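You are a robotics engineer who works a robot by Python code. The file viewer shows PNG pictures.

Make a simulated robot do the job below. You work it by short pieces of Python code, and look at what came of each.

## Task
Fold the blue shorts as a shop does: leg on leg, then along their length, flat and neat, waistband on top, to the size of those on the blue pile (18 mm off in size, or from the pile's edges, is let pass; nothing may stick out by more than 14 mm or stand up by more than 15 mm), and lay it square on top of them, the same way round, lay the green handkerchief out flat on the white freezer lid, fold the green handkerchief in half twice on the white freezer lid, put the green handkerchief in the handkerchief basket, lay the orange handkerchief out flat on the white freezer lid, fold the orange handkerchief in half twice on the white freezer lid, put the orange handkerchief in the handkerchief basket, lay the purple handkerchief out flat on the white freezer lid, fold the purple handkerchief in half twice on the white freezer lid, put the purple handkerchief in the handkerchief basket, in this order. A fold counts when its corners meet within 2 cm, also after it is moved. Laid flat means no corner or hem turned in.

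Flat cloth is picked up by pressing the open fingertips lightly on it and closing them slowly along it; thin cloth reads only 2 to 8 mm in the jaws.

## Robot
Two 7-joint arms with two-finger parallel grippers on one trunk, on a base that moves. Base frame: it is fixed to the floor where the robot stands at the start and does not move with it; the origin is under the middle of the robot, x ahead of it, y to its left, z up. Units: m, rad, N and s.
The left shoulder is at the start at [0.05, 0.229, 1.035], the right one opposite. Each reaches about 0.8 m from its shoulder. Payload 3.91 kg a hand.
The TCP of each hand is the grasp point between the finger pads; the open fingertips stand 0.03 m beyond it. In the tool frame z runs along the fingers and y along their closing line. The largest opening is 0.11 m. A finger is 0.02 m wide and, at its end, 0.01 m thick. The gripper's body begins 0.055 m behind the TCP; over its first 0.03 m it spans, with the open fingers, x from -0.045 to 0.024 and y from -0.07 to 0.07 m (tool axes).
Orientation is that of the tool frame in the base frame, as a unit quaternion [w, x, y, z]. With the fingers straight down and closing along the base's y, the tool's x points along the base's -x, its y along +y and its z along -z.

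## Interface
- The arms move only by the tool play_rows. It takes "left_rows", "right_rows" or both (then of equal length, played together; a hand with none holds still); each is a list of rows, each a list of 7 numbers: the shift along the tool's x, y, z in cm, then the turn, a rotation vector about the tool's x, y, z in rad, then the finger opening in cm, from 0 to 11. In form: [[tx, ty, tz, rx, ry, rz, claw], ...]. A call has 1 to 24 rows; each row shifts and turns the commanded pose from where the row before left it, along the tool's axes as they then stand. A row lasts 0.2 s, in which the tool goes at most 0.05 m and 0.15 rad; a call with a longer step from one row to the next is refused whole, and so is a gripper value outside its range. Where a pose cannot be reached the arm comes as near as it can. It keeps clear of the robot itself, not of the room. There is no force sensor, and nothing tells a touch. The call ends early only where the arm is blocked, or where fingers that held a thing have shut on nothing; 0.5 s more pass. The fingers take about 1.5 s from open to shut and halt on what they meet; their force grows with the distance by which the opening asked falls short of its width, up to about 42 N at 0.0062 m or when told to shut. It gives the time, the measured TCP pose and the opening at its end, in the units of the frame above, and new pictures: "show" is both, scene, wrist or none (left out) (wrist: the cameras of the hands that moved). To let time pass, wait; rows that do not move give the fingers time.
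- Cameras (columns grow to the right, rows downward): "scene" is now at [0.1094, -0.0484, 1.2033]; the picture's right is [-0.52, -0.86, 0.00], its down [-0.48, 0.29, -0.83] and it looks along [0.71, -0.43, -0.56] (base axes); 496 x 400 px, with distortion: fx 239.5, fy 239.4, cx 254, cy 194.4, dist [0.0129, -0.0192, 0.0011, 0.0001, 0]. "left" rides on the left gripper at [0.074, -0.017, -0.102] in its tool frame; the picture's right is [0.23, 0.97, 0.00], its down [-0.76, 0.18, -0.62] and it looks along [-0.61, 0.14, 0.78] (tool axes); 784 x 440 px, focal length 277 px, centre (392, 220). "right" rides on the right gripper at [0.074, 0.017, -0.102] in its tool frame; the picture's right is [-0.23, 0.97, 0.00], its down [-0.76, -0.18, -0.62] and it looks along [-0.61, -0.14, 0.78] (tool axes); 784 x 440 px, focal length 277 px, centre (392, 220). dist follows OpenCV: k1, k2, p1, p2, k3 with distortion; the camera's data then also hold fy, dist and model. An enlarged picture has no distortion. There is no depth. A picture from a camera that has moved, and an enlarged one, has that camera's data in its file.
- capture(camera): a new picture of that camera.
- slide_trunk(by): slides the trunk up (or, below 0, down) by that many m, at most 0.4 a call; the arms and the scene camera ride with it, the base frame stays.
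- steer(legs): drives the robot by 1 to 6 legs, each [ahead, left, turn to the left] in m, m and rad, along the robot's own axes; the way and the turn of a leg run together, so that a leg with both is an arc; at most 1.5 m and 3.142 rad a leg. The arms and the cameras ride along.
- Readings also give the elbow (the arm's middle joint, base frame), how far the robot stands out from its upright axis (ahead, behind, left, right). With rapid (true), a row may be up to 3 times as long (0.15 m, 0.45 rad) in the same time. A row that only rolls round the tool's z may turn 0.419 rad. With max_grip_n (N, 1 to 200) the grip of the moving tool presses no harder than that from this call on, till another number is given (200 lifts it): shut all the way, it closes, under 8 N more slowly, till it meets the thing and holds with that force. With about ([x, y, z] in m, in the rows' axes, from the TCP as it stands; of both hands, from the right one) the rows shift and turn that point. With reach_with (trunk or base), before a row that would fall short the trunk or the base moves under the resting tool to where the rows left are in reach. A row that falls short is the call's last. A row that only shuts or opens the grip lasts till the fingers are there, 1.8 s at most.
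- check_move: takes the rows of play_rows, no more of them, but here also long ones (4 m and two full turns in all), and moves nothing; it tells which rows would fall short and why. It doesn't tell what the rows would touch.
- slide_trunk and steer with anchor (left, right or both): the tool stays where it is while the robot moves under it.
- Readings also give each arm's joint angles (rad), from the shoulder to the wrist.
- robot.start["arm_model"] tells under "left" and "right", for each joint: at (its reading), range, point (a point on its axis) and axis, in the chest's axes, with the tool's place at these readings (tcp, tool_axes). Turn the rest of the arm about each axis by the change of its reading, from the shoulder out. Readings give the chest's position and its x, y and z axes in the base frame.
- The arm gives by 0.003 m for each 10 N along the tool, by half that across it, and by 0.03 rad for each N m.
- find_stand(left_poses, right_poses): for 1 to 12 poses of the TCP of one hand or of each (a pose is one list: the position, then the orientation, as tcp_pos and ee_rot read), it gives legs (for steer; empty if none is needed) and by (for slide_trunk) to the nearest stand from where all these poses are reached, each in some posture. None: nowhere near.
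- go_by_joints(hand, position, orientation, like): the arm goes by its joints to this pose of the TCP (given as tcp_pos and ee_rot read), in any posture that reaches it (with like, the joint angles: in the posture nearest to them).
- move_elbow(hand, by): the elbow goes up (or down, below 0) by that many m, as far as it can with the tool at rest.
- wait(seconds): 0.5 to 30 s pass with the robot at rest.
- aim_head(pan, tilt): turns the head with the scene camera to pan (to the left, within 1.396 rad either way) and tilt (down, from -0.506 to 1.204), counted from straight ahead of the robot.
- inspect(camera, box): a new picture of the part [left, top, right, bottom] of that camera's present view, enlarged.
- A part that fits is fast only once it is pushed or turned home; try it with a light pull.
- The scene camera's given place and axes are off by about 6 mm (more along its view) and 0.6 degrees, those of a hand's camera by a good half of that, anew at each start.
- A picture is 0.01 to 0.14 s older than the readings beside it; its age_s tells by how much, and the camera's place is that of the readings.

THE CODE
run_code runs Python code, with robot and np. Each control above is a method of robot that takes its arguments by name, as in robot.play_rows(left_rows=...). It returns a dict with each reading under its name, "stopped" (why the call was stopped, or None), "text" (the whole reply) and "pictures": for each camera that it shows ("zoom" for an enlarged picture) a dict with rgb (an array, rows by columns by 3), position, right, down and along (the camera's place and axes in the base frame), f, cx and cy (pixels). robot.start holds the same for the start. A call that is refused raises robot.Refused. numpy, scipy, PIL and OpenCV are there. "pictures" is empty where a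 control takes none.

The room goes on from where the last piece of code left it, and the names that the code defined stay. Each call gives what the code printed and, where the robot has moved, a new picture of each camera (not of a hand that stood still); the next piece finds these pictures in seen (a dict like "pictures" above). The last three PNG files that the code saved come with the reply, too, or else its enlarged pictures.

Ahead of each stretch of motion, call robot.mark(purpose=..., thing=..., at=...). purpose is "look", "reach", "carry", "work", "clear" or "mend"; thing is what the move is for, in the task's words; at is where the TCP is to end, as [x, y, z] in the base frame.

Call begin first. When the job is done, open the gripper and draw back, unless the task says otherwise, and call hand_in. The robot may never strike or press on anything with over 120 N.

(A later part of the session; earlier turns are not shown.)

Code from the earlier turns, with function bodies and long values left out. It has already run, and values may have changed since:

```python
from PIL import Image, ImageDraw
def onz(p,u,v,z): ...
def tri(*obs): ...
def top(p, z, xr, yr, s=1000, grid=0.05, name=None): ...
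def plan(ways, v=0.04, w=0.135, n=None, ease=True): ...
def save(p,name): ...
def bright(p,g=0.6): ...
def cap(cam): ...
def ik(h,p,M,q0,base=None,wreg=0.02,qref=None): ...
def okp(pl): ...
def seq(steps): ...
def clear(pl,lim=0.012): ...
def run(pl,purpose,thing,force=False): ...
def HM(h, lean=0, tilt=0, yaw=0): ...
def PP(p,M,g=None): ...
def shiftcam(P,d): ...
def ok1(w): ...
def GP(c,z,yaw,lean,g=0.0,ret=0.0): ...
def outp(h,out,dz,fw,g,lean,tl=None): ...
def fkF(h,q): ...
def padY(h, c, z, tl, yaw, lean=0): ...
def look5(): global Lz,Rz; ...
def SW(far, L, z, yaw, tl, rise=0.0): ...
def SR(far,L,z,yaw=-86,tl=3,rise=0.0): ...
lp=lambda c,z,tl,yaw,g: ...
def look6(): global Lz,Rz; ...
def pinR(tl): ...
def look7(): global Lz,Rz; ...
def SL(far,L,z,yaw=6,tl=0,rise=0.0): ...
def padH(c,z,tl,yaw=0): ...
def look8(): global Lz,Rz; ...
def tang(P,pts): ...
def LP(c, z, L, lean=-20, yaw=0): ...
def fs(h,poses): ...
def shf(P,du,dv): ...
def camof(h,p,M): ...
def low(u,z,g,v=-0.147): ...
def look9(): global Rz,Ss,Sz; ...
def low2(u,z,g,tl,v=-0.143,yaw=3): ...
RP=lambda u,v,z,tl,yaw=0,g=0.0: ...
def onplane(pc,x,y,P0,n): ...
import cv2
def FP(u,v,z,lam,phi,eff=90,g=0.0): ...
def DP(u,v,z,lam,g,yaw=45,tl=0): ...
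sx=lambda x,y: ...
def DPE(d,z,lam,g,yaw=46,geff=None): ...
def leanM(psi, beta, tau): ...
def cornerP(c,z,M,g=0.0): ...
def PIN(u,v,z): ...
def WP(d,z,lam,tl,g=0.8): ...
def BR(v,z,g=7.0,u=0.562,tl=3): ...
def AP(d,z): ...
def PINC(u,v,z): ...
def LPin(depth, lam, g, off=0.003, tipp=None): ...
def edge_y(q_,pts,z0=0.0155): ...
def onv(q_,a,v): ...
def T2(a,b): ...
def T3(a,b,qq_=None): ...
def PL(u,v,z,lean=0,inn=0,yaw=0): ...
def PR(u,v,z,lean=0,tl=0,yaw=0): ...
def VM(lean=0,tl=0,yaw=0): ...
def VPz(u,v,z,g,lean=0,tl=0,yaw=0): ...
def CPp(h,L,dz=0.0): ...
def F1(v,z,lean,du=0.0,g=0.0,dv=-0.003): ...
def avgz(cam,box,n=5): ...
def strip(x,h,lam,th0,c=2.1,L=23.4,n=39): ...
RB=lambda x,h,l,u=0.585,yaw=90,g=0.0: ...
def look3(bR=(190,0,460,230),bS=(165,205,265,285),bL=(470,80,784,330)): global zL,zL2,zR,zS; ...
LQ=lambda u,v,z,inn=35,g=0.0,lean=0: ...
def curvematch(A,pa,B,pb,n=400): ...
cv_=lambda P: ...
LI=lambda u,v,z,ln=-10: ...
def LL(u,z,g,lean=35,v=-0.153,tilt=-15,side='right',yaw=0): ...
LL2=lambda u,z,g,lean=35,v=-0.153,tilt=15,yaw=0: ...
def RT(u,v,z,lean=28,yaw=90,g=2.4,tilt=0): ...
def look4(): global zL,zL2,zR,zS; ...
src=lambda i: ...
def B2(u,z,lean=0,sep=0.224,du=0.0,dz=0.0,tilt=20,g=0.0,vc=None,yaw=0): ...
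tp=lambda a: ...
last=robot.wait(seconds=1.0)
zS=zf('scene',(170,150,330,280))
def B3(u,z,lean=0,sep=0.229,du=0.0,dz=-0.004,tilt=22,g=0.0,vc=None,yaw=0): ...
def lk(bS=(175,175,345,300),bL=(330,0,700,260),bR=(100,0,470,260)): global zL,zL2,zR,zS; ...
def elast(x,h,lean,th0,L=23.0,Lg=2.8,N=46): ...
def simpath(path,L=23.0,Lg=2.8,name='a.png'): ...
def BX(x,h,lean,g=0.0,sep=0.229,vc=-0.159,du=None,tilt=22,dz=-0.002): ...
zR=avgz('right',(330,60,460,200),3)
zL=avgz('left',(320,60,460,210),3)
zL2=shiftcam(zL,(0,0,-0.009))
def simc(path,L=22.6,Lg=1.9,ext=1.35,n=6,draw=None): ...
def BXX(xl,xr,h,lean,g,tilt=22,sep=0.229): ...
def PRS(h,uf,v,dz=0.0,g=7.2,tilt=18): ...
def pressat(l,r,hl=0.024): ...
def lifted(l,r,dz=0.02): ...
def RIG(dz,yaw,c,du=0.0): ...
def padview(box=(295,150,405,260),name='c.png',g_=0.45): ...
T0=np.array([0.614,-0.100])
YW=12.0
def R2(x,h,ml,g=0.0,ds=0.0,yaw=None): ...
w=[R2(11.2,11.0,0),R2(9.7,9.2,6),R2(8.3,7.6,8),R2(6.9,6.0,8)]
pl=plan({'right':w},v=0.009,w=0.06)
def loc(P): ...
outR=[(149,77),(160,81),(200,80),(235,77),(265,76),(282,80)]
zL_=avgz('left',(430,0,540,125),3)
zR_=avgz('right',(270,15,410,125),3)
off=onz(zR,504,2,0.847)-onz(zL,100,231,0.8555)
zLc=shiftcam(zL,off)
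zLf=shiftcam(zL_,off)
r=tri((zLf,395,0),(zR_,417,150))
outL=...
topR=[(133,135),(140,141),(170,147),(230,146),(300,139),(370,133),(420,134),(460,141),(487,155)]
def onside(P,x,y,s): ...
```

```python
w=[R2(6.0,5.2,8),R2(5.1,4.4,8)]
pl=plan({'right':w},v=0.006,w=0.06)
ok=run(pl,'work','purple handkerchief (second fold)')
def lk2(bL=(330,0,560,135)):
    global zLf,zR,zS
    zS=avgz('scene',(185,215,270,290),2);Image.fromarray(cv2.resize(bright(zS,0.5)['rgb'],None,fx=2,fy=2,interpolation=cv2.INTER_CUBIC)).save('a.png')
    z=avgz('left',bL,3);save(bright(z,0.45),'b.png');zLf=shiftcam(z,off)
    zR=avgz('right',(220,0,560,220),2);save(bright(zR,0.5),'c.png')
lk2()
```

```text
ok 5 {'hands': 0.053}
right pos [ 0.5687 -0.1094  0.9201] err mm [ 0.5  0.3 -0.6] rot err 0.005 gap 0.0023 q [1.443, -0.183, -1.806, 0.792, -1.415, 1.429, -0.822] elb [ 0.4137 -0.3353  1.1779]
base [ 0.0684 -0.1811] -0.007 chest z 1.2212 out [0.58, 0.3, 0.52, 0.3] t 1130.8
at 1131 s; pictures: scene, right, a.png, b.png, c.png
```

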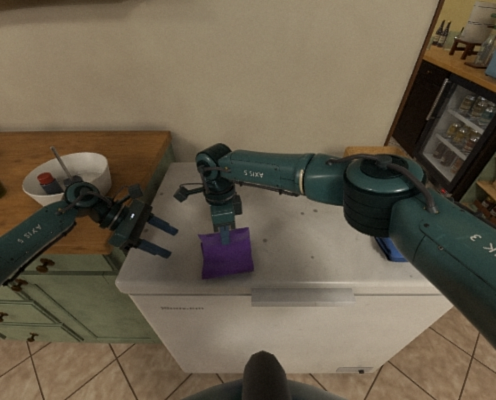

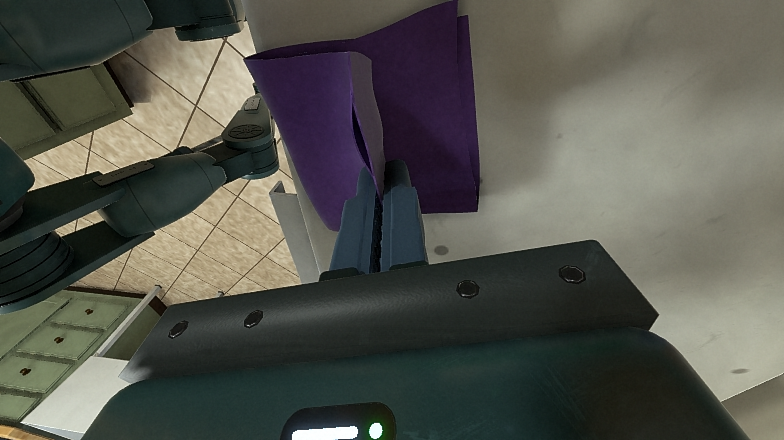

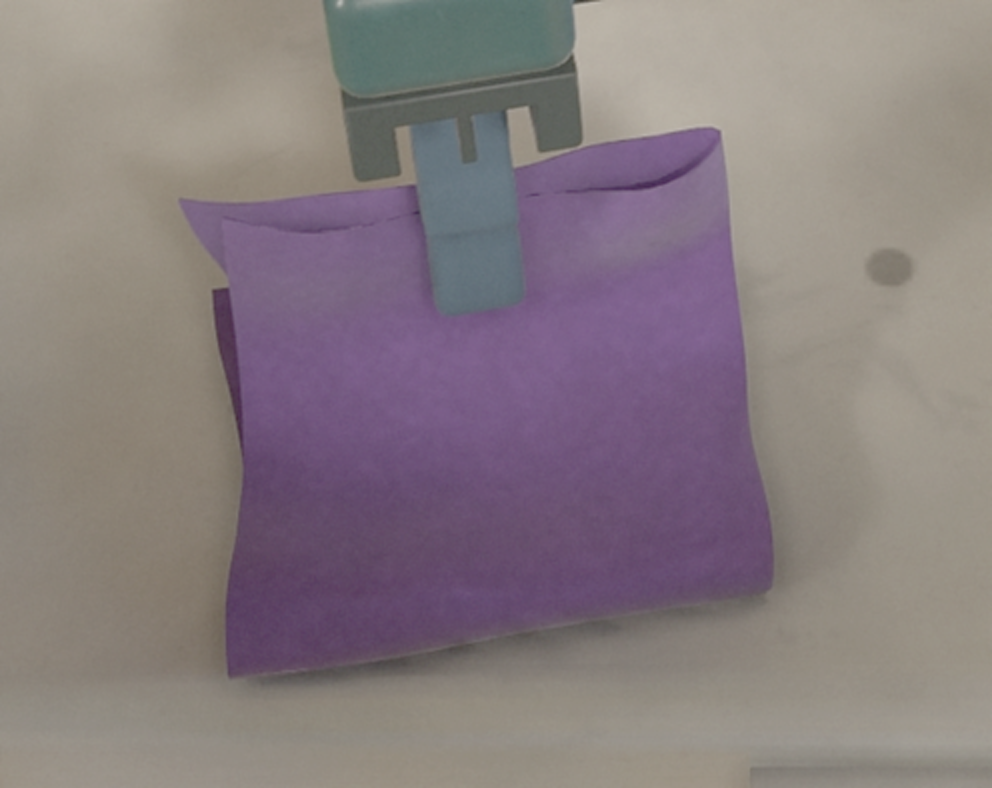

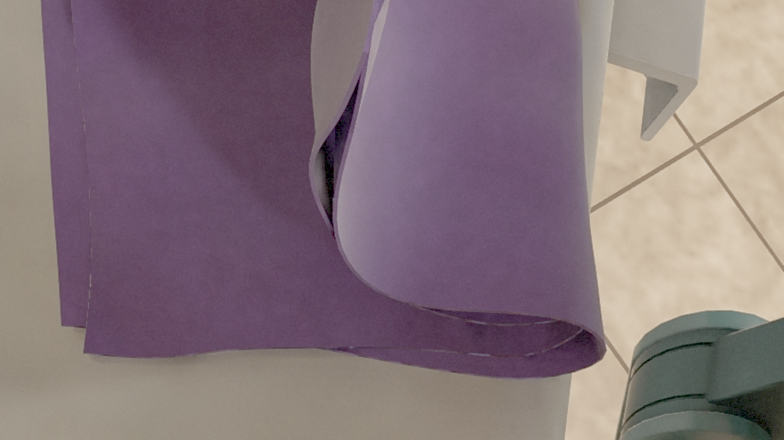

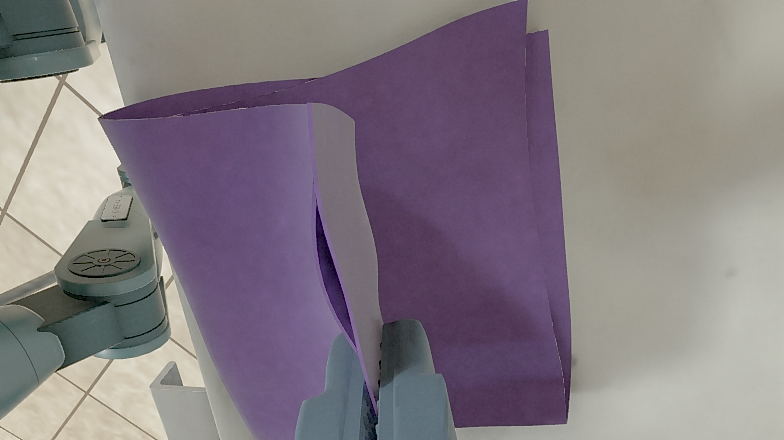

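```python
print('c1',loc(onz(zLf,61,326,0.847)),loc(onz(zR,549,30,0.847)),'c4',loc(onz(zLf,83,353,0.8485)),'mL',loc(onz(zR,568,424,0.853)))
outL=[(480,375),(560,376),(595,366),(605,350),(595,333),(560,318),(490,311),(420,305),(375,290),(345,260),(335,215),(342,160),(358,90),(372,30)]
topR=[(98,118),(110,121),(150,118),(200,113),(250,107),(300,103),(320,103)]
C=curvematch(zLf,outL[3:11],zR,topR);print(np.c_[loc(C[:,:3]),C[:,3].round(4)])
print(loc([onside(zLf,x,y,s) for (x,y),s in zip(outL,[6.1,6.4,6.6,6.7,6.6,6.5,6.3,6.1,6,5.9,5.9,5.9,5.9,5.9])])[:,[0,2]].tolist())
r=tri((zS,179/2,198/2),(zR,310,103));print('c3',loc(r[0]),r[1])
print('foldR',loc(onz(zS,768/2,594/2,0.857)),'foldL',loc(onz(zS,228/2,678/2,0.857)))
for z in (0.905,0.915): print('mR',loc(onz(zS,718/2,130/2,z)),'c2',loc(onz(zS,222/2,218/2,z)))
```

```text
c1 [[0.05 6.02 0.  ]] [[-0.02  5.97  0.  ]] c4 [[0.49 6.72 0.15]] mL [[ 0.04 -5.88  0.6 ]]
[[12.06    6.76    1.13    0.0008]
 [11.47    6.77    1.81    0.    ]
 [10.55    6.58    2.02    0.    ]
 [ 9.07    6.35    1.79    0.    ]
 [ 7.59    6.15    1.58    0.    ]
 [ 6.51    6.04    1.84    0.    ]
 [ 5.58    6.01    2.71    0.    ]
 [ 4.96    6.09    4.06    0.    ]]
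[[10.35, -1.27], [12.13, -0.66], [12.51, 0.2], [12.2, 1.06], [11.66, 1.55], [10.63, 1.89], [9.12, 1.71], [7.63, 1.49], [6.53, 1.78], [5.64, 2.55], [5.04, 3.81], [4.76, 5.15], [4.56, 6.58], [4.43, 7.61]]
c3 [[4.08 6.45 7.52]] [0.0, 0.0]
foldR [[13.08 -5.49  1.  ]] foldL [[12.53  6.71  1.  ]]
mR [[ 3.26 -6.37  5.8 ]] c2 [[3.42 5.68 5.8 ]]
mR [[ 4.11 -6.22  6.8 ]] c2 [[4.27 5.58 6.8 ]]
at 1131 s; pictures: none, as the robot has not moved
```

```python
w=[R2(4.1,3.9,8,0,0.7,16),R2(3.3,3.0,8,0,0.6,17),R2(3.0,2.3,8,0,0.2,16)]
pl=plan({'right':w},v=0.005,w=0.05)
ok=run(pl,'work','purple handkerchief (second fold)')
lk2()
```

```text
ok 7 {'hands': 0.041}
right pos [ 0.5886 -0.1022  0.899 ] err mm [ 0.4  0.9 -0.7] rot err 0.007 gap 0.0023 q [1.368, -0.339, -1.815, 0.443, -1.422, 1.442, -1.073] elb [ 0.3951 -0.2889  1.1589]
base [ 0.0684 -0.1811] -0.007 chest z 1.2212 out [0.6, 0.3, 0.52, 0.3] t 1133.0
at 1133 s; pictures: scene, right, a.png, b.png, c.png
```

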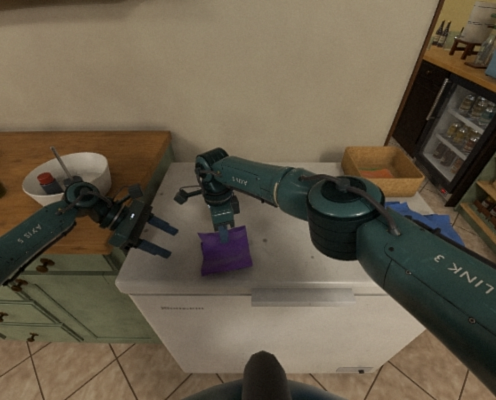

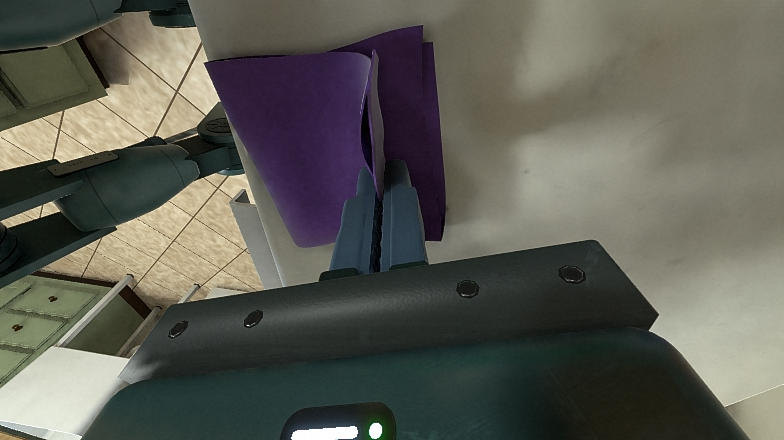

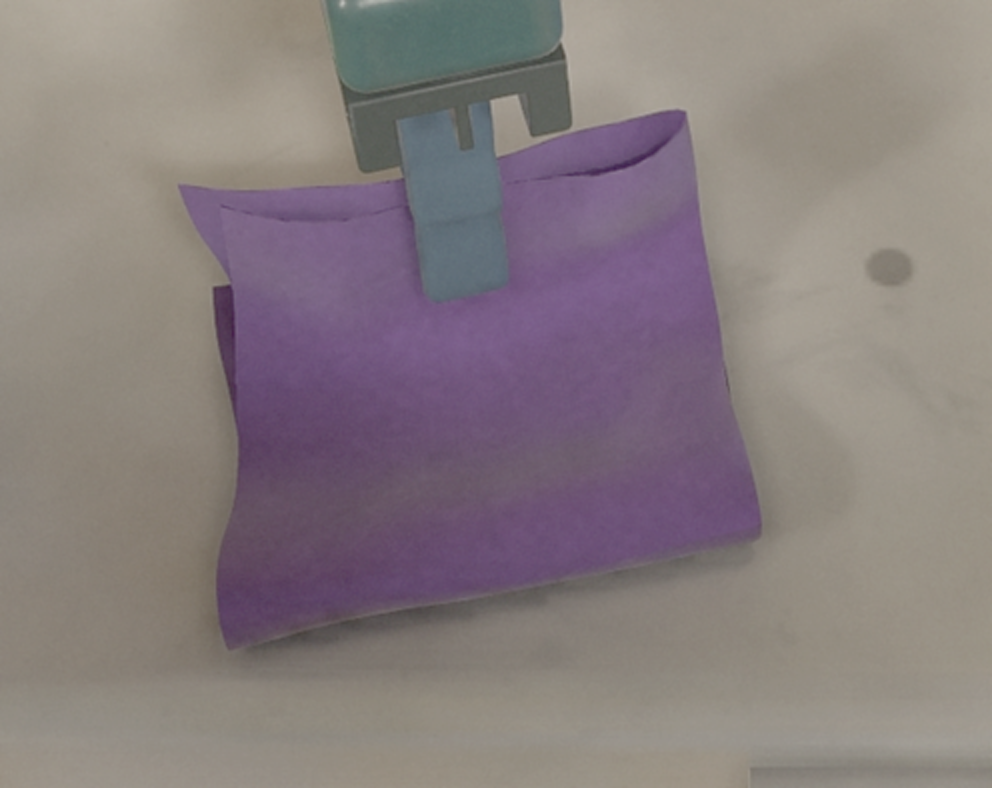

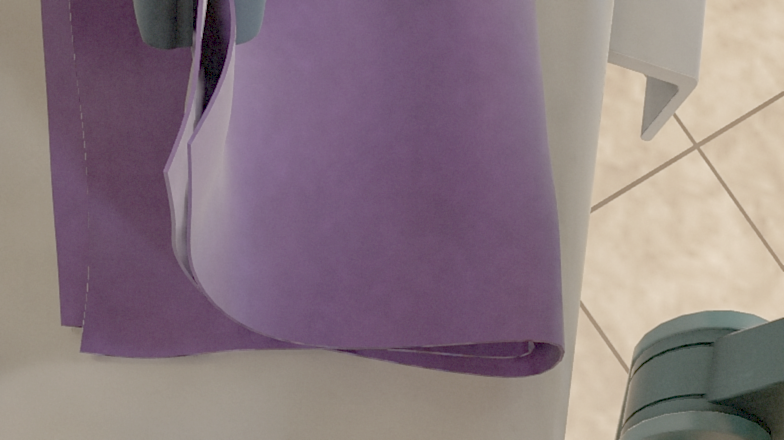

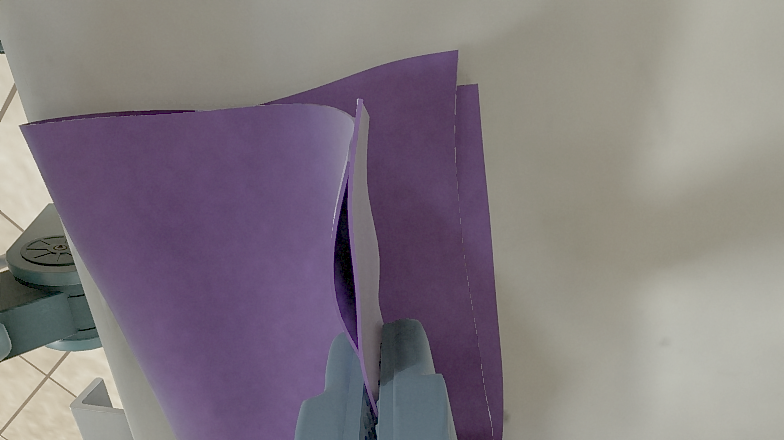

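```python
print('c1',loc(onz(zLf,61,326,0.847)),loc(onz(zR,479,84,0.847)),'c4',loc(onz(zLf,80,351,0.8485)))
r=tri((zLf,164,172),(zR,360,100));print('c3',loc(r[0]),r[1]);r=tri((zLf,164,172),(zS,178/2,185/2));print('c3',loc(r[0]),r[1])
r=tri((zLf,189,147),(zS,220/2,205/2));print('c2',loc(r[0]),r[1])
outL=[(545,373),(560,362),(563,350),(552,342),(480,343),(400,347),(320,347),(270,338),(230,316),(200,285),(191,245),(190,190),(189,147)]
topR=[(20,126),(60,121),(120,115),(200,112),(260,105),(300,103),(330,107),(352,120)]
C=curvematch(zLf,outL[2:10],zR,topR);print(np.c_[loc(C[:,:3]),C[:,3].round(4)])
Pp=loc([onside(zLf,x,y,s) for (x,y),s in zip(outL,[6.7,6.8,6.8,6.8,6.6,6.3,6.1,6.1,6.05,6.0,5.9,5.8,5.7])])[:,[0,2]];print(Pp.tolist());print(np.cumsum(np.linalg.norm(np.diff(Pp[::-1],axis=0),axis=1)).round(2))
print('foldR',loc(onz(zS,760/2,540/2,0.857)),'foldL',loc(onz(zS,227/2,650/2,0.857)))
Rc=cap('right');print('foldR tri',loc(tri((zS,760/2,535/2),(Rc,299,246))[0]),'mL',loc(onz(Rc,442,241,0.853)))
for z in (0.885,0.895): print('mR',loc(onz(zS,683/2,110/2,z)))
```

```text
c1 [[0.05 6.03 0.  ]] [[-0.01  5.94  0.  ]] c4 [[0.43 6.67 0.15]]
c3 [[1.62 6.68 5.52]] [0.0002, 0.0002]
c3 [[1.71 6.66 5.38]] [0.001, 0.001]
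c2 [[2.21 5.76 4.93]] [0.0006, 0.0006]
[[11.11    6.77    1.07    0.0003]
 [10.65    6.81    1.46    0.    ]
 [ 9.13    6.7     1.13    0.    ]
 [ 7.55    6.47    0.46    0.    ]
 [ 5.83    6.28    0.01    0.    ]
 [ 4.62    6.22    0.19    0.    ]
 [ 3.6     6.15    0.85    0.    ]
 [ 2.85    5.98    1.62    0.    ]]
[[11.33, -0.02], [11.31, 0.66], [11.1, 1.15], [10.66, 1.45], [9.22, 0.96], [7.67, 0.17], [5.93, -0.3], [4.68, -0.01], [3.64, 0.69], [2.84, 1.65], [2.51, 2.73], [2.31, 4.06], [2.17, 4.93]]
[ 0.88  2.23  3.36  4.61  5.86  7.14  8.94 10.68 12.21 12.74 13.27 13.95]
foldR [[11.67 -5.6   1.  ]] foldL [[11.84  6.7   1.  ]]
foldR tri [[11.26 -5.84  0.8 ]] mL [[ 0.15 -6.05  0.6 ]]
mR [[ 0.69 -5.93  3.8 ]]
mR [[ 1.57 -5.79  4.8 ]]
at 1133 s; pictures: none, as the robot has not moved
```

```python
w=[R2(4.2,4.8,8,0,0.2,15),R2(6.6,8.2,7,0,0,13),R2(10.0,9.9,4),R2(9.6,9.0,6),R2(8.3,7.6,8),R2(6.9,6.0,8),R2(6.0,5.2,8,0,0.2,13),R2(5.2,4.4,8,0,0.5,15)]
pl=plan({'right':w},v=0.01,w=0.06)
ok=run(pl,'work','purple handkerchief (second fold)')
lk2()
```

```text
ok 19 {'hands': 0.047}
right pos [ 0.5665 -0.1041  0.9204] err mm [ 0.4  0.7 -0.3] rot err 0.008 gap 0.0023 q [1.438, -0.201, -1.799, 0.777, -1.422, 1.438, -0.876] elb [ 0.4125 -0.3293  1.1769]
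base [ 0.0684 -0.1811] -0.007 chest z 1.2212 out [0.58, 0.3, 0.52, 0.3] t 1137.7
at 1138 s; pictures: scene, right, a.png, b.png, c.png
```

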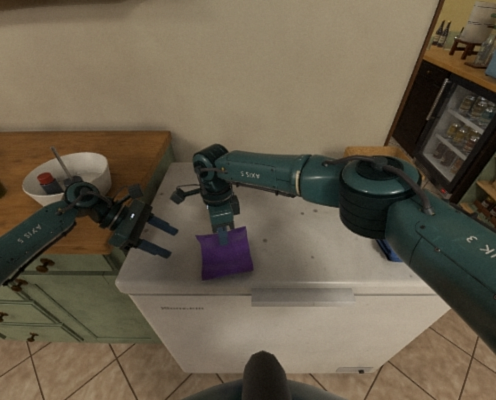

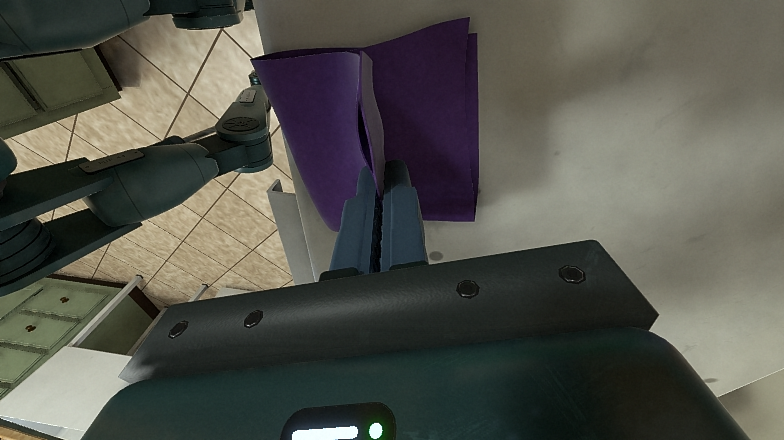

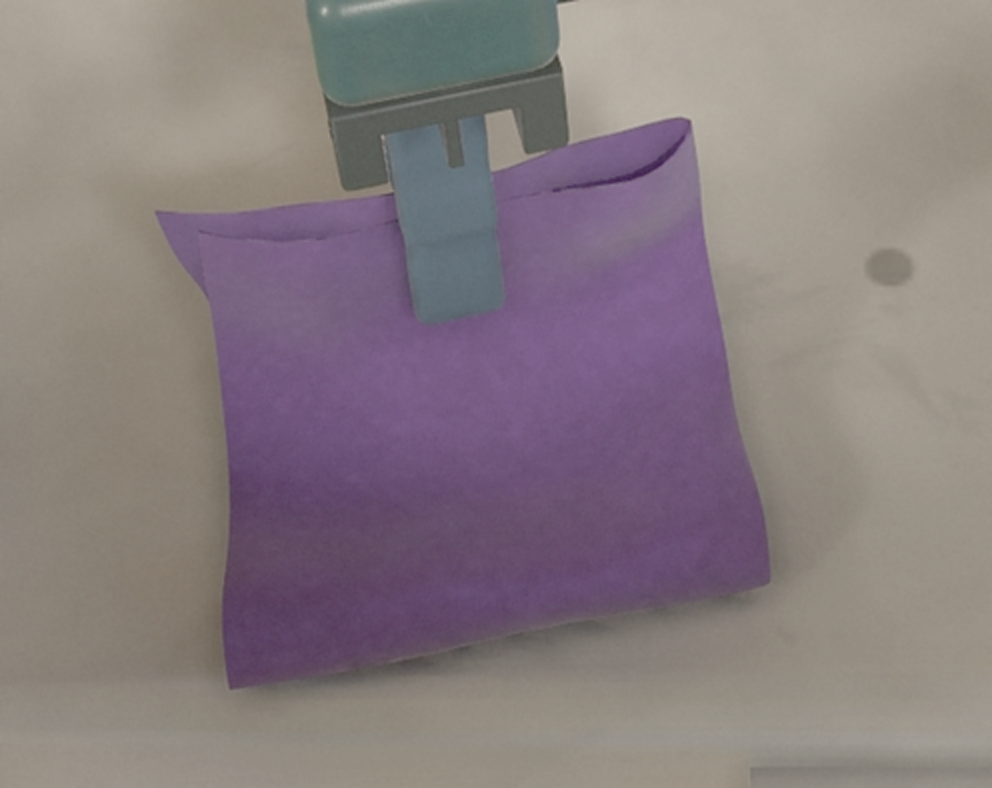

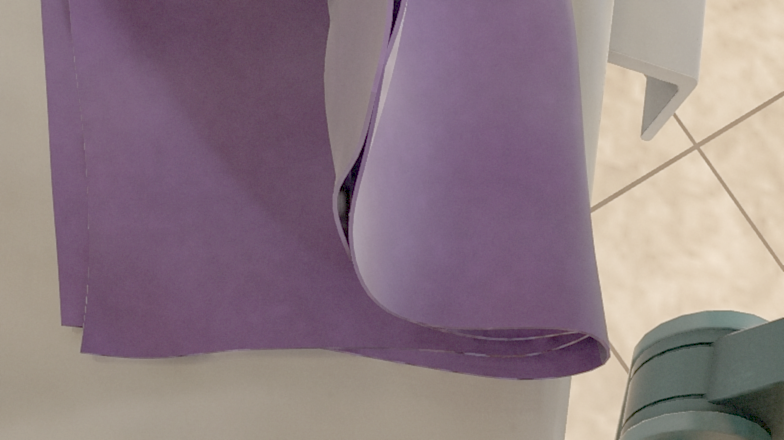

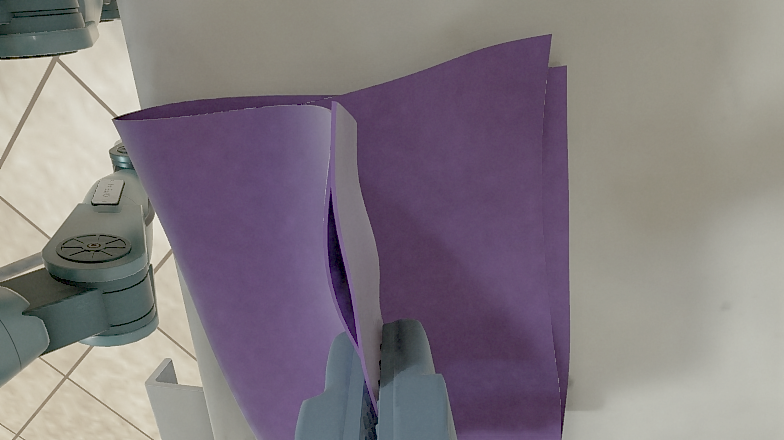

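```python
w=[R2(4.6,3.4,8,0,0.5,16),R2(4.05,2.4,8,0,0.2,15.5)]
pl=plan({'right':w},v=0.005,w=0.05)
ok=run(pl,'work','purple handkerchief (second fold)')
lk2()
```

```text
ok 5 {'hands': 0.045}
right pos [ 0.5777 -0.1052  0.9005] err mm [-0.3  0.1 -0.2] rot err 0.008 gap 0.0023 q [1.389, -0.258, -1.812, 0.625, -1.433, 1.424, -0.972] elb [ 0.4049 -0.3131  1.1631]
base [ 0.0684 -0.1811] -0.007 chest z 1.2212 out [0.59, 0.3, 0.52, 0.3] t 1139.2
at 1139 s; pictures: scene, right, a.png, b.png, c.png
```

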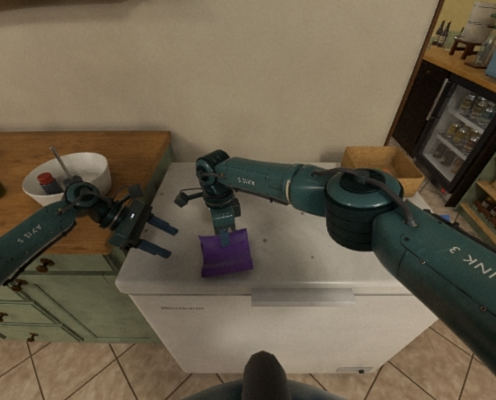

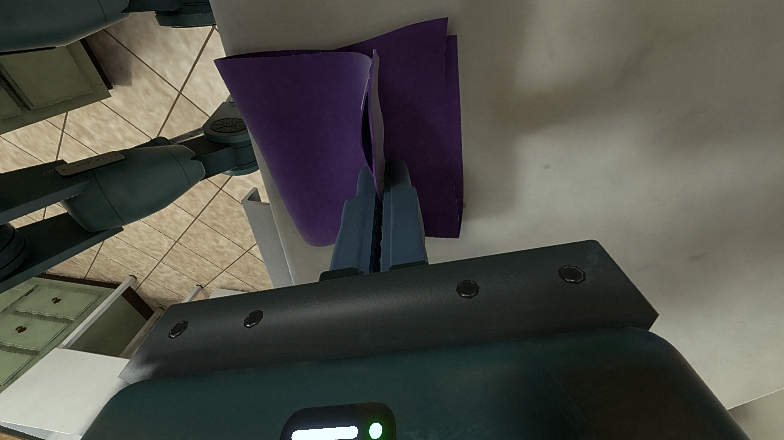

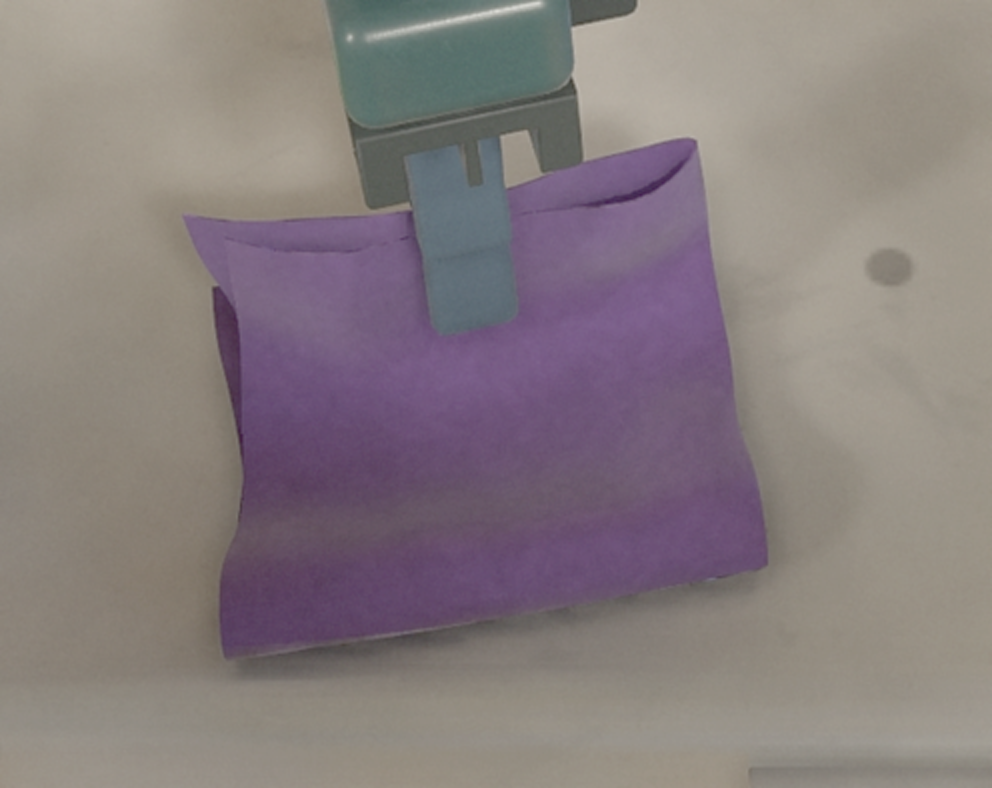

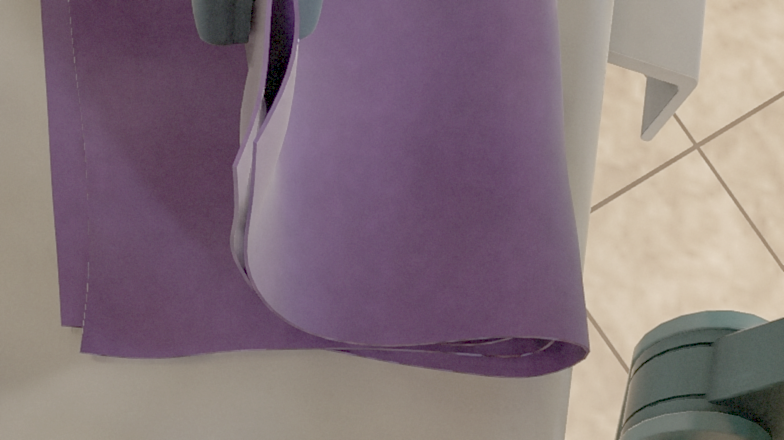

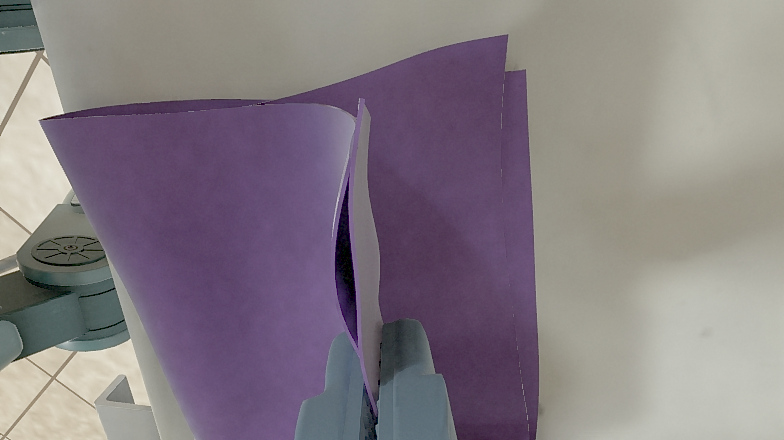

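```python
r=tri((zLf,234,166),(zR,361,99));print('c3',loc(r[0]),r[1])
r=tri((zLf,255,143),(zS,225/2,238/2));print('c2',loc(r[0]),r[1])
outL=[(560,371),(583,361),(589,351),(578,343),(530,337),(450,341),(380,345),(325,341),(285,320),(257,288),(248,245),(251,190),(255,143)]
Pp=loc([onside(zLf,x,y,s) for (x,y),s in zip(outL,[6.7,6.8,6.8,6.8,6.7,6.55,6.5,6.45,6.3,6.1,5.9,5.8,5.7])])[:,[0,2]];print(Pp.tolist());s_=np.r_[0,np.cumsum(np.linalg.norm(np.diff(Pp[::-1],axis=0),axis=1))];print(s_.round(2),(Pp[::-1,0]-s_).round(2))
print('foldR',loc(onz(zS,766/2,568/2,0.857)),'foldL',loc(onz(zS,225/2,659/2,0.857)))
for z in (0.885,0.895): print('mR',loc(onz(zS,695/2,139/2,z)))
# reach for the release
def rel(x,h,ml,g): return R2(x,h,ml,g,0.2,15.5)
wrel=[rel(3.7,2.4,7,1.0),rel(3.0,2.4,4,2.4),rel(2.2,2.5,0,4.0),rel(1.6,2.8,-2,5.4),rel(1.6,6,-3,5.6)]
print(okp(plan({'right':wrel},v=0.005)))
```

```text
c3 [[2.69 6.64 5.72]] [0.0004, 0.0004]
c2 [[3.33 5.67 5.03]] [0.0007, 0.0007]
[[11.65, 0.11], [11.84, 0.75], [11.73, 1.17], [11.28, 1.47], [10.15, 1.46], [8.53, 0.92], [7.03, 0.57], [5.77, 0.56], [4.75, 1.05], [3.99, 1.81], [3.6, 2.84], [3.39, 4.18], [3.26, 5.15]]
[ 0.    0.98  2.34  3.44  4.51  5.64  6.9   8.44 10.15 11.28 11.82 12.26 12.92] [ 3.26  2.41  1.26  0.55  0.24  0.13  0.13  0.09 -0.   -0.   -0.09 -0.42 -1.27]
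foldR [[12.42 -5.59  1.  ]] foldL [[12.05  6.75  1.  ]]
mR [[ 1.72 -6.06  3.8 ]]
mR [[ 2.57 -5.91  4.8 ]]
ok
at 1139 s; pictures: scene
```

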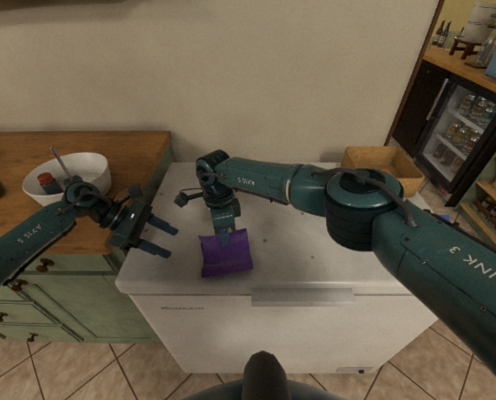

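```python
wrel=[rel(3.6,2.4,7,1.0),rel(2.85,2.4,4,2.4),rel(2.05,2.5,0,4.0),rel(1.4,2.8,-2,5.4),rel(1.4,3.2,-2,5.5)]
pl=seq([({'right':wrel},dict(raw=True)),({'right':[rel(2.5,6.5,-4,5.6)]},dict(v=0.012))])
ok=run(pl,'clear','purple handkerchief')
lk2()
```

```text
ok 8 {'hands': 0.049}
right pos [ 0.5874 -0.1035  0.941 ] err mm [ 0.3  0.3 -0.9] rot err 0.006 gap 0.0542 q [1.524, -0.117, -1.843, 0.981, -1.515, 1.276, -0.747] elb [ 0.4207 -0.355   1.2018]
base [ 0.0684 -0.1811] -0.007 chest z 1.2218 out [0.58, 0.3, 0.52, 0.3] t 1141.3
at 1141 s; pictures: scene, right, a.png, b.png, c.png
```

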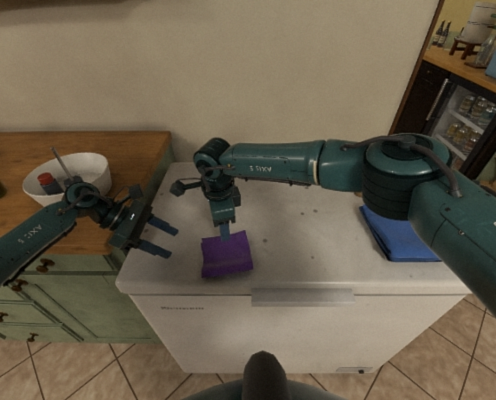

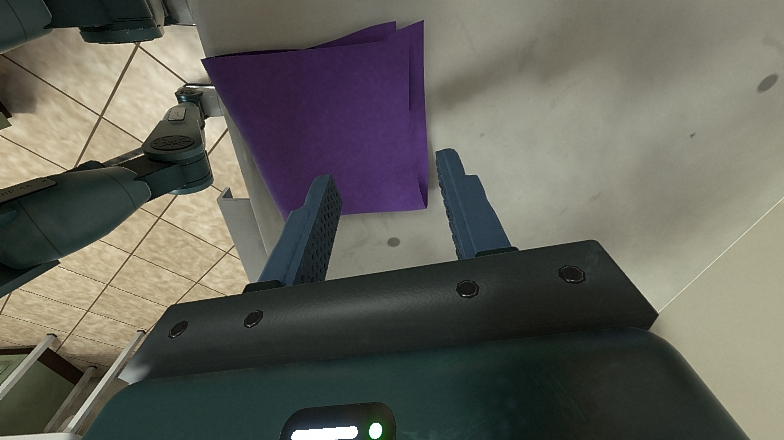

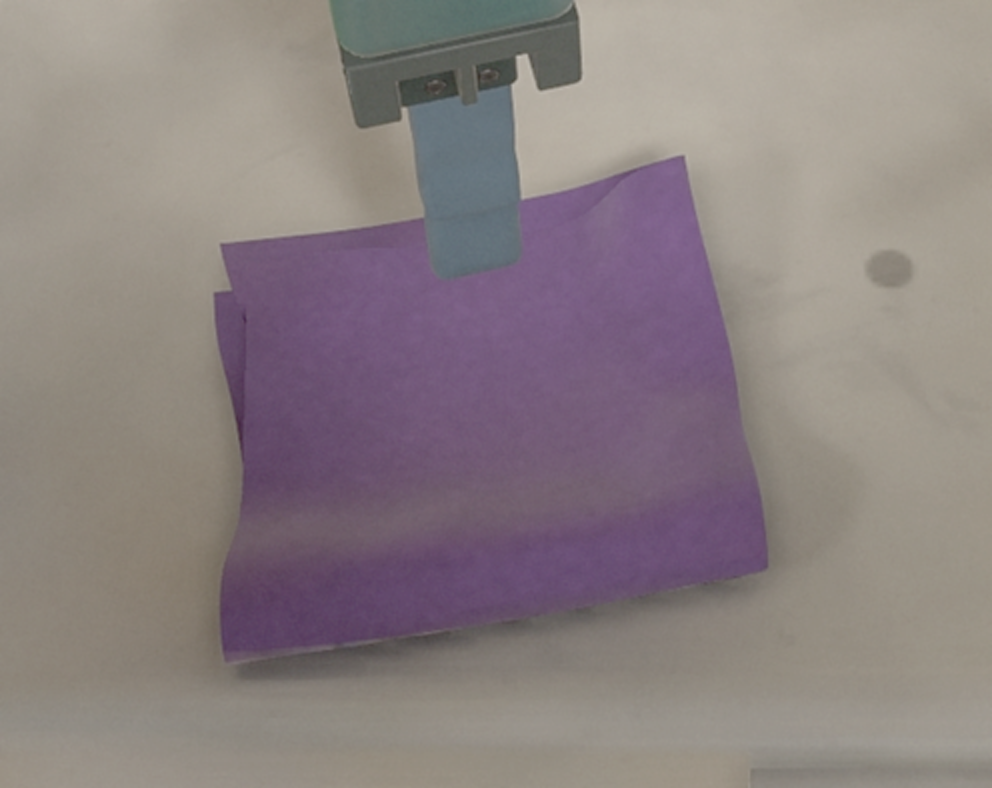

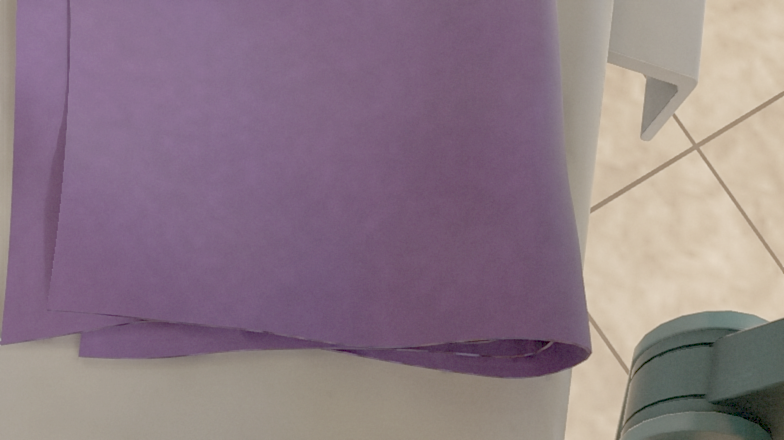

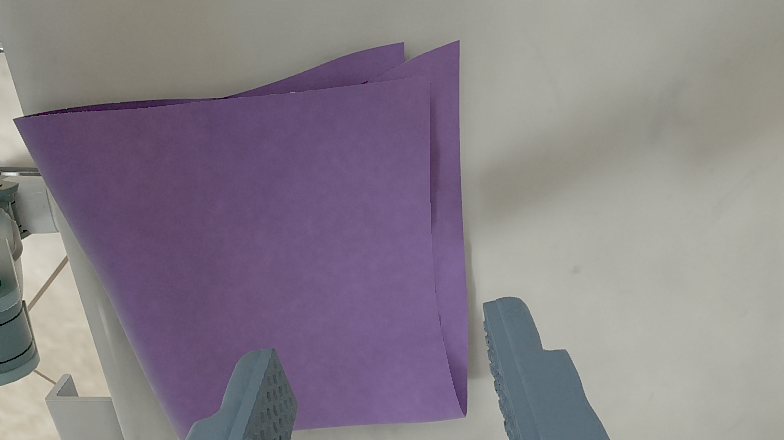

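```python
zL3=shiftcam(avgz('left',(310,70,390,120),4),off);save(bright(zL3,0.45),'b.png')
zR3=avgz('right',(375,5,445,65),4);save(bright(zR3,0.5),'c.png')
P={}
for k,a,b in [('c3',(1,344),(459,40)),('c4',(78,357),(404,42)),('c2',(48,310),(430,76))]:
    r=tri((zLf,*a),(zR,*b));P[k]=r[0];print(k,loc(r[0]),r[1])
print('c3 s',loc(tri((zLf,1,344),(zS,220/2,244/2))[0]),'c4 s',loc(tri((zLf,78,357),(zS,215/2,293/2))[0]))
print('mR',loc(tri((zR,466,416),(zS,684/2,156/2))[0]))
for a in P:
    for b in P:
        if a<b: print(a,b,round(np.linalg.norm(P[a]-P[b])*100,2))
```

```text
c3 [[-1.26  6.46 -0.02]] [0.0003, 0.0003]
c4 [[ 0.34  6.68 -0.04]] [0.0005, 0.0005]
c2 [[-0.27  5.75  0.19]] [0.0005, 0.0005]
c3 s [[-1.18  6.32 -0.45]] c4 s [[ 0.45  6.54 -0.45]]
mR [[-0.19 -6.11  1.1 ]]
c3 c4 1.62
c2 c3 1.23
c2 c4 1.13
at 1141 s; pictures: b.png, c.png
```

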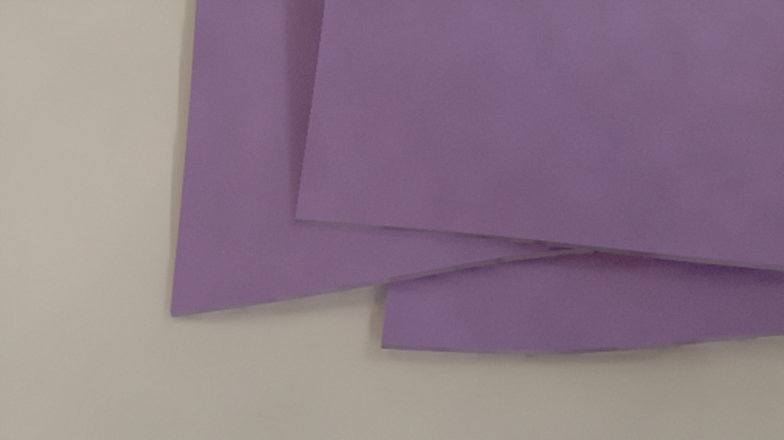

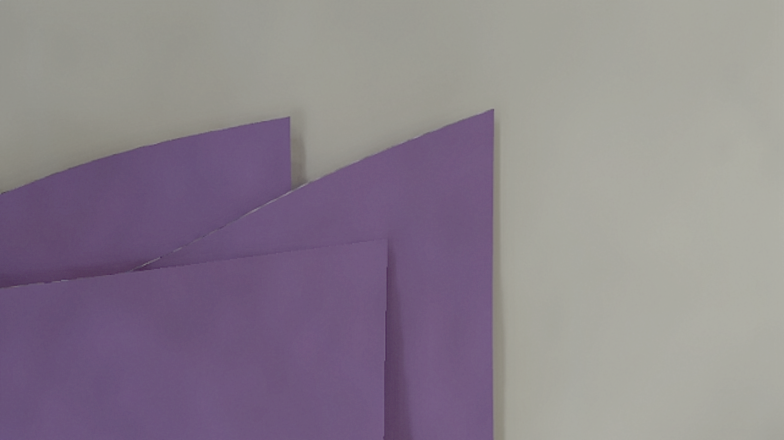

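```python
d_=np.array([np.cos(np.radians(YW)),np.sin(np.radians(YW))]);n_=np.array([-d_[1],d_[0]])
cP=T0-d_*0.051-n_*0.007;print(cP)
def LD(c,z,yaw,L=0.058,lean=-6): return LP(c,z,L,lean,yaw)
Y0=YW-90
VP=-0.110
wr=[RP(0.56,-0.112,0.925,14,12,5.4),RP(0.505,-0.114,0.925,32,7,5.4),RP(0.46,-0.112,0.905,45,3,5.4),low2(0.428,0.868,5.4,52,VP,2)]
wl=[PP((0.57,0.012,0.90),HM('left',0,42,2),5.6),PP((0.575,-0.015,0.905),HM('left',0,28,6),5.2),LD(cP+d_*0.004+n_*0.04,0.90,Y0,0.058,8),LD(cP+d_*0.003,0.88,Y0)]
pl=plan({'left':wl,'right':wr},v=0.022,w=0.11);print(len(pl['left']),okp(pl),clear(pl))
wd=[LD(cP+d_*0.003,0.868,Y0),LD(cP,0.8545,Y0),LD(cP+(-0.002,0),0.8545,Y0+25),LD(cP+(-0.014,0.004),0.8545,Y0+54),LD((0.532,-0.110),0.8545,-3),LD((0.5125,-0.108),0.8545,0)]
qq=np.array(last['left_joint angles'])
for a in wl+wd:
    qq,e1,e2_,el=ik('left',a[0],a[1],qq);print(round(e1*1000,1),round(e2_,3),np.round(qq,2))
print(clear({'left':[wd[-1]]*3,'right':[wr[-1],low2(0.470,0.819,5.6,70,VP),low2(0.475,0.851,2.8,68,VP)]}))
```

```text
[ 0.5656 -0.1175]
11 ok {'hands': 0.021}
0.0 0.0 [ 0.76  0.82 -0.82  1.43 -1.42  1.29 -1.22]
0.0 0.0 [ 0.88  0.75 -0.93  1.55 -1.69  1.35 -0.87]
0.0 0.0 [ 1.03  0.48 -1.13  1.56 -1.99  1.59 -0.42]
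0.0 0.0 [ 1.11  0.27 -1.26  1.34 -2.08  1.73 -0.37]
0.0 0.0 [ 1.09  0.26 -1.27  1.33 -2.09  1.7  -0.38]
0.0 0.0 [ 1.07  0.26 -1.28  1.32 -2.11  1.68 -0.38]
0.0 0.0 [ 1.03  0.25 -1.21  1.3  -2.13  1.72  0.03]
0.0 0.0 [ 0.96  0.26 -1.11  1.36 -2.15  1.77  0.52]
0.0 0.0 [ 0.88  0.29 -1.04  1.47 -2.18  1.8   0.9 ]
0.0 0.0 [ 0.84  0.32 -1.03  1.56 -2.19  1.83  1.  ]
{'hands': 0.011}
at 1141 s; pictures: scene
```

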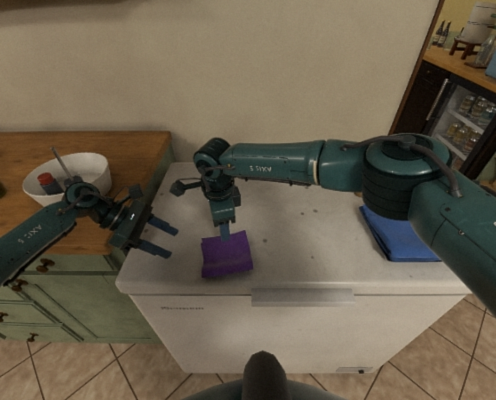

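```python
last=robot.wait(seconds=2);
def LD(c,z,yaw,L=0.058,lean=-10): return LP(c,z,L,lean,yaw)
wl=[PP((0.57,0.018,0.90),HM('left',0,44,2),5.6),PP((0.575,-0.005,0.905),HM('left',0,30,6),5.2),LD(cP+d_*0.004+n_*0.05,0.90,Y0,0.058,8),LD(cP+d_*0.003,0.882,Y0)]
pl=plan({'left':wl,'right':wr},v=0.02,w=0.1)
ok=run(pl,'reach','purple handkerchief')
Lc=cap('left');top(bright(Lc,0.55),0.858,(0.47,0.65),(-0.20,-0.02),s=4000,grid=0.01,name='b.png')
zR=avgz('right',(260,0,620,260),2);save(bright(zR,0.5),'c.png')
```

```text
ok 13 {'hands': 0.023}
left pos [ 0.5677 -0.1131  0.9138] err mm [0.  0.1 0.7] rot err 0.004 gap 0.0499 q [1.155, 0.229, -1.325, 1.293, -2.061, 1.758, -0.353] elb [0.4005 0.0996 1.1031]
right pos [ 0.4218 -0.1105  0.9076] err mm [ 0.8  0.3 -0.1] rot err 0.007 gap 0.0542 q [1.536, -0.253, -2.239, 1.908, -2.543, 1.613, 0.852] elb [ 0.4115 -0.317   1.1991]
base [ 0.0684 -0.1811] -0.007 chest z 1.2217 out [0.56, 0.3, 0.35, 0.3] t 1146.4
at 1146 s; pictures: scene, right, left, b.png, c.png
```

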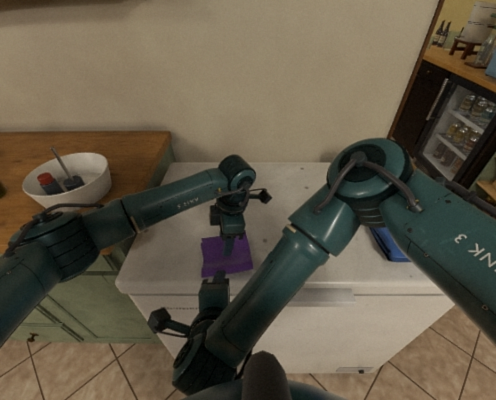

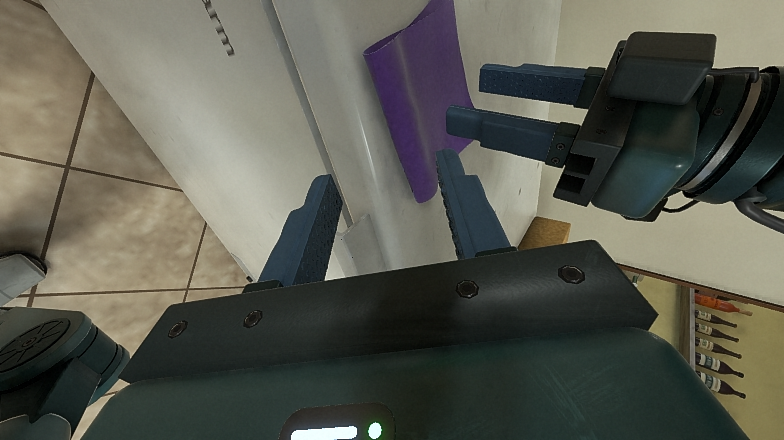

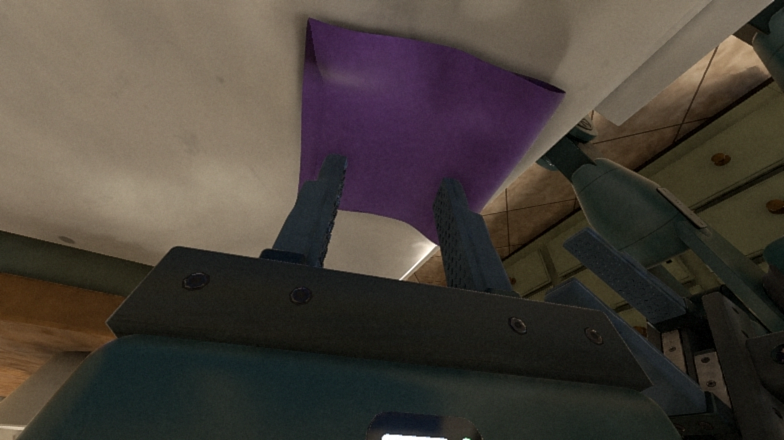

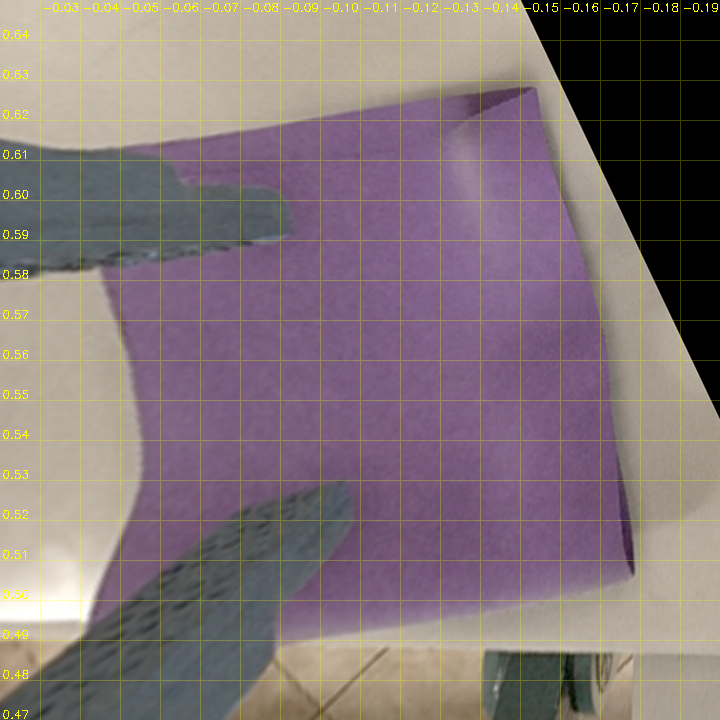

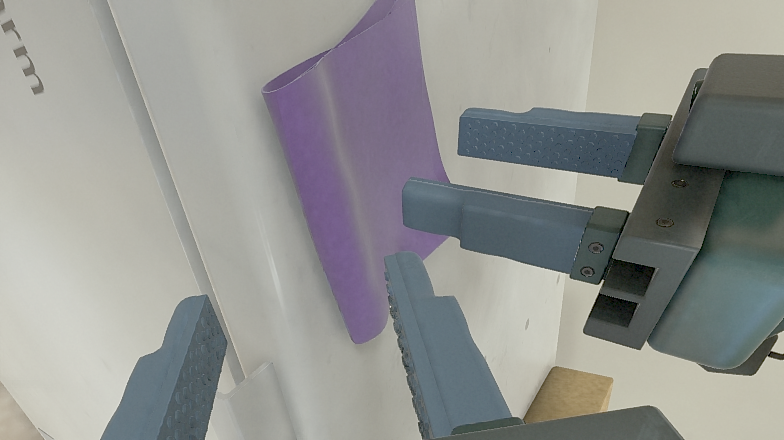

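```python
cL=cP+np.array([0.001,-0.003])
dn=[LD(cL+d_*0.003,0.868,Y0),LD(cL,0.8548,Y0),LD(cL,0.8548,Y0)]
wd=[LD(cL+(-0.002,0.001),0.8548,Y0+25),LD(cL+(-0.014,0.005),0.8548,Y0+54),LD((0.533,-0.112),0.8548,-3),LD((0.5135,-0.111),0.8548,0)]
pl=seq([({'left':dn[:2]},dict(v=0.008)),({'left':dn[2:]},dict(raw=True)),({'left':wd},dict(v=0.008,w=0.085))])
ok=run(pl,'work','purple handkerchief (slide it to the rim to pick it up)')
zS=avgz('scene',(180,235,275,320),2);Image.fromarray(cv2.resize(bright(zS,0.5)['rgb'],None,fx=2,fy=2,interpolation=cv2.INTER_CUBIC)).save('a.png')
zR=avgz('right',(220,20,580,280),2);save(bright(zR,0.5),'c.png');zRa=zR
```

```text
ok 23 {'hands': 0.019}
left pos [ 0.5097 -0.111   0.8875] err mm [-0.2  0.   1.6] rot err 0.004 gap 0.0484 q [0.93, 0.325, -1.129, 1.484, -2.049, 1.784, 1.012] elb [0.3638 0.1292 1.0499]
base [ 0.0684 -0.1811] -0.007 chest z 1.2224 out [0.56, 0.3, 0.38, 0.3] t 1151.3
at 1152 s; pictures: scene, left, a.png, c.png
```

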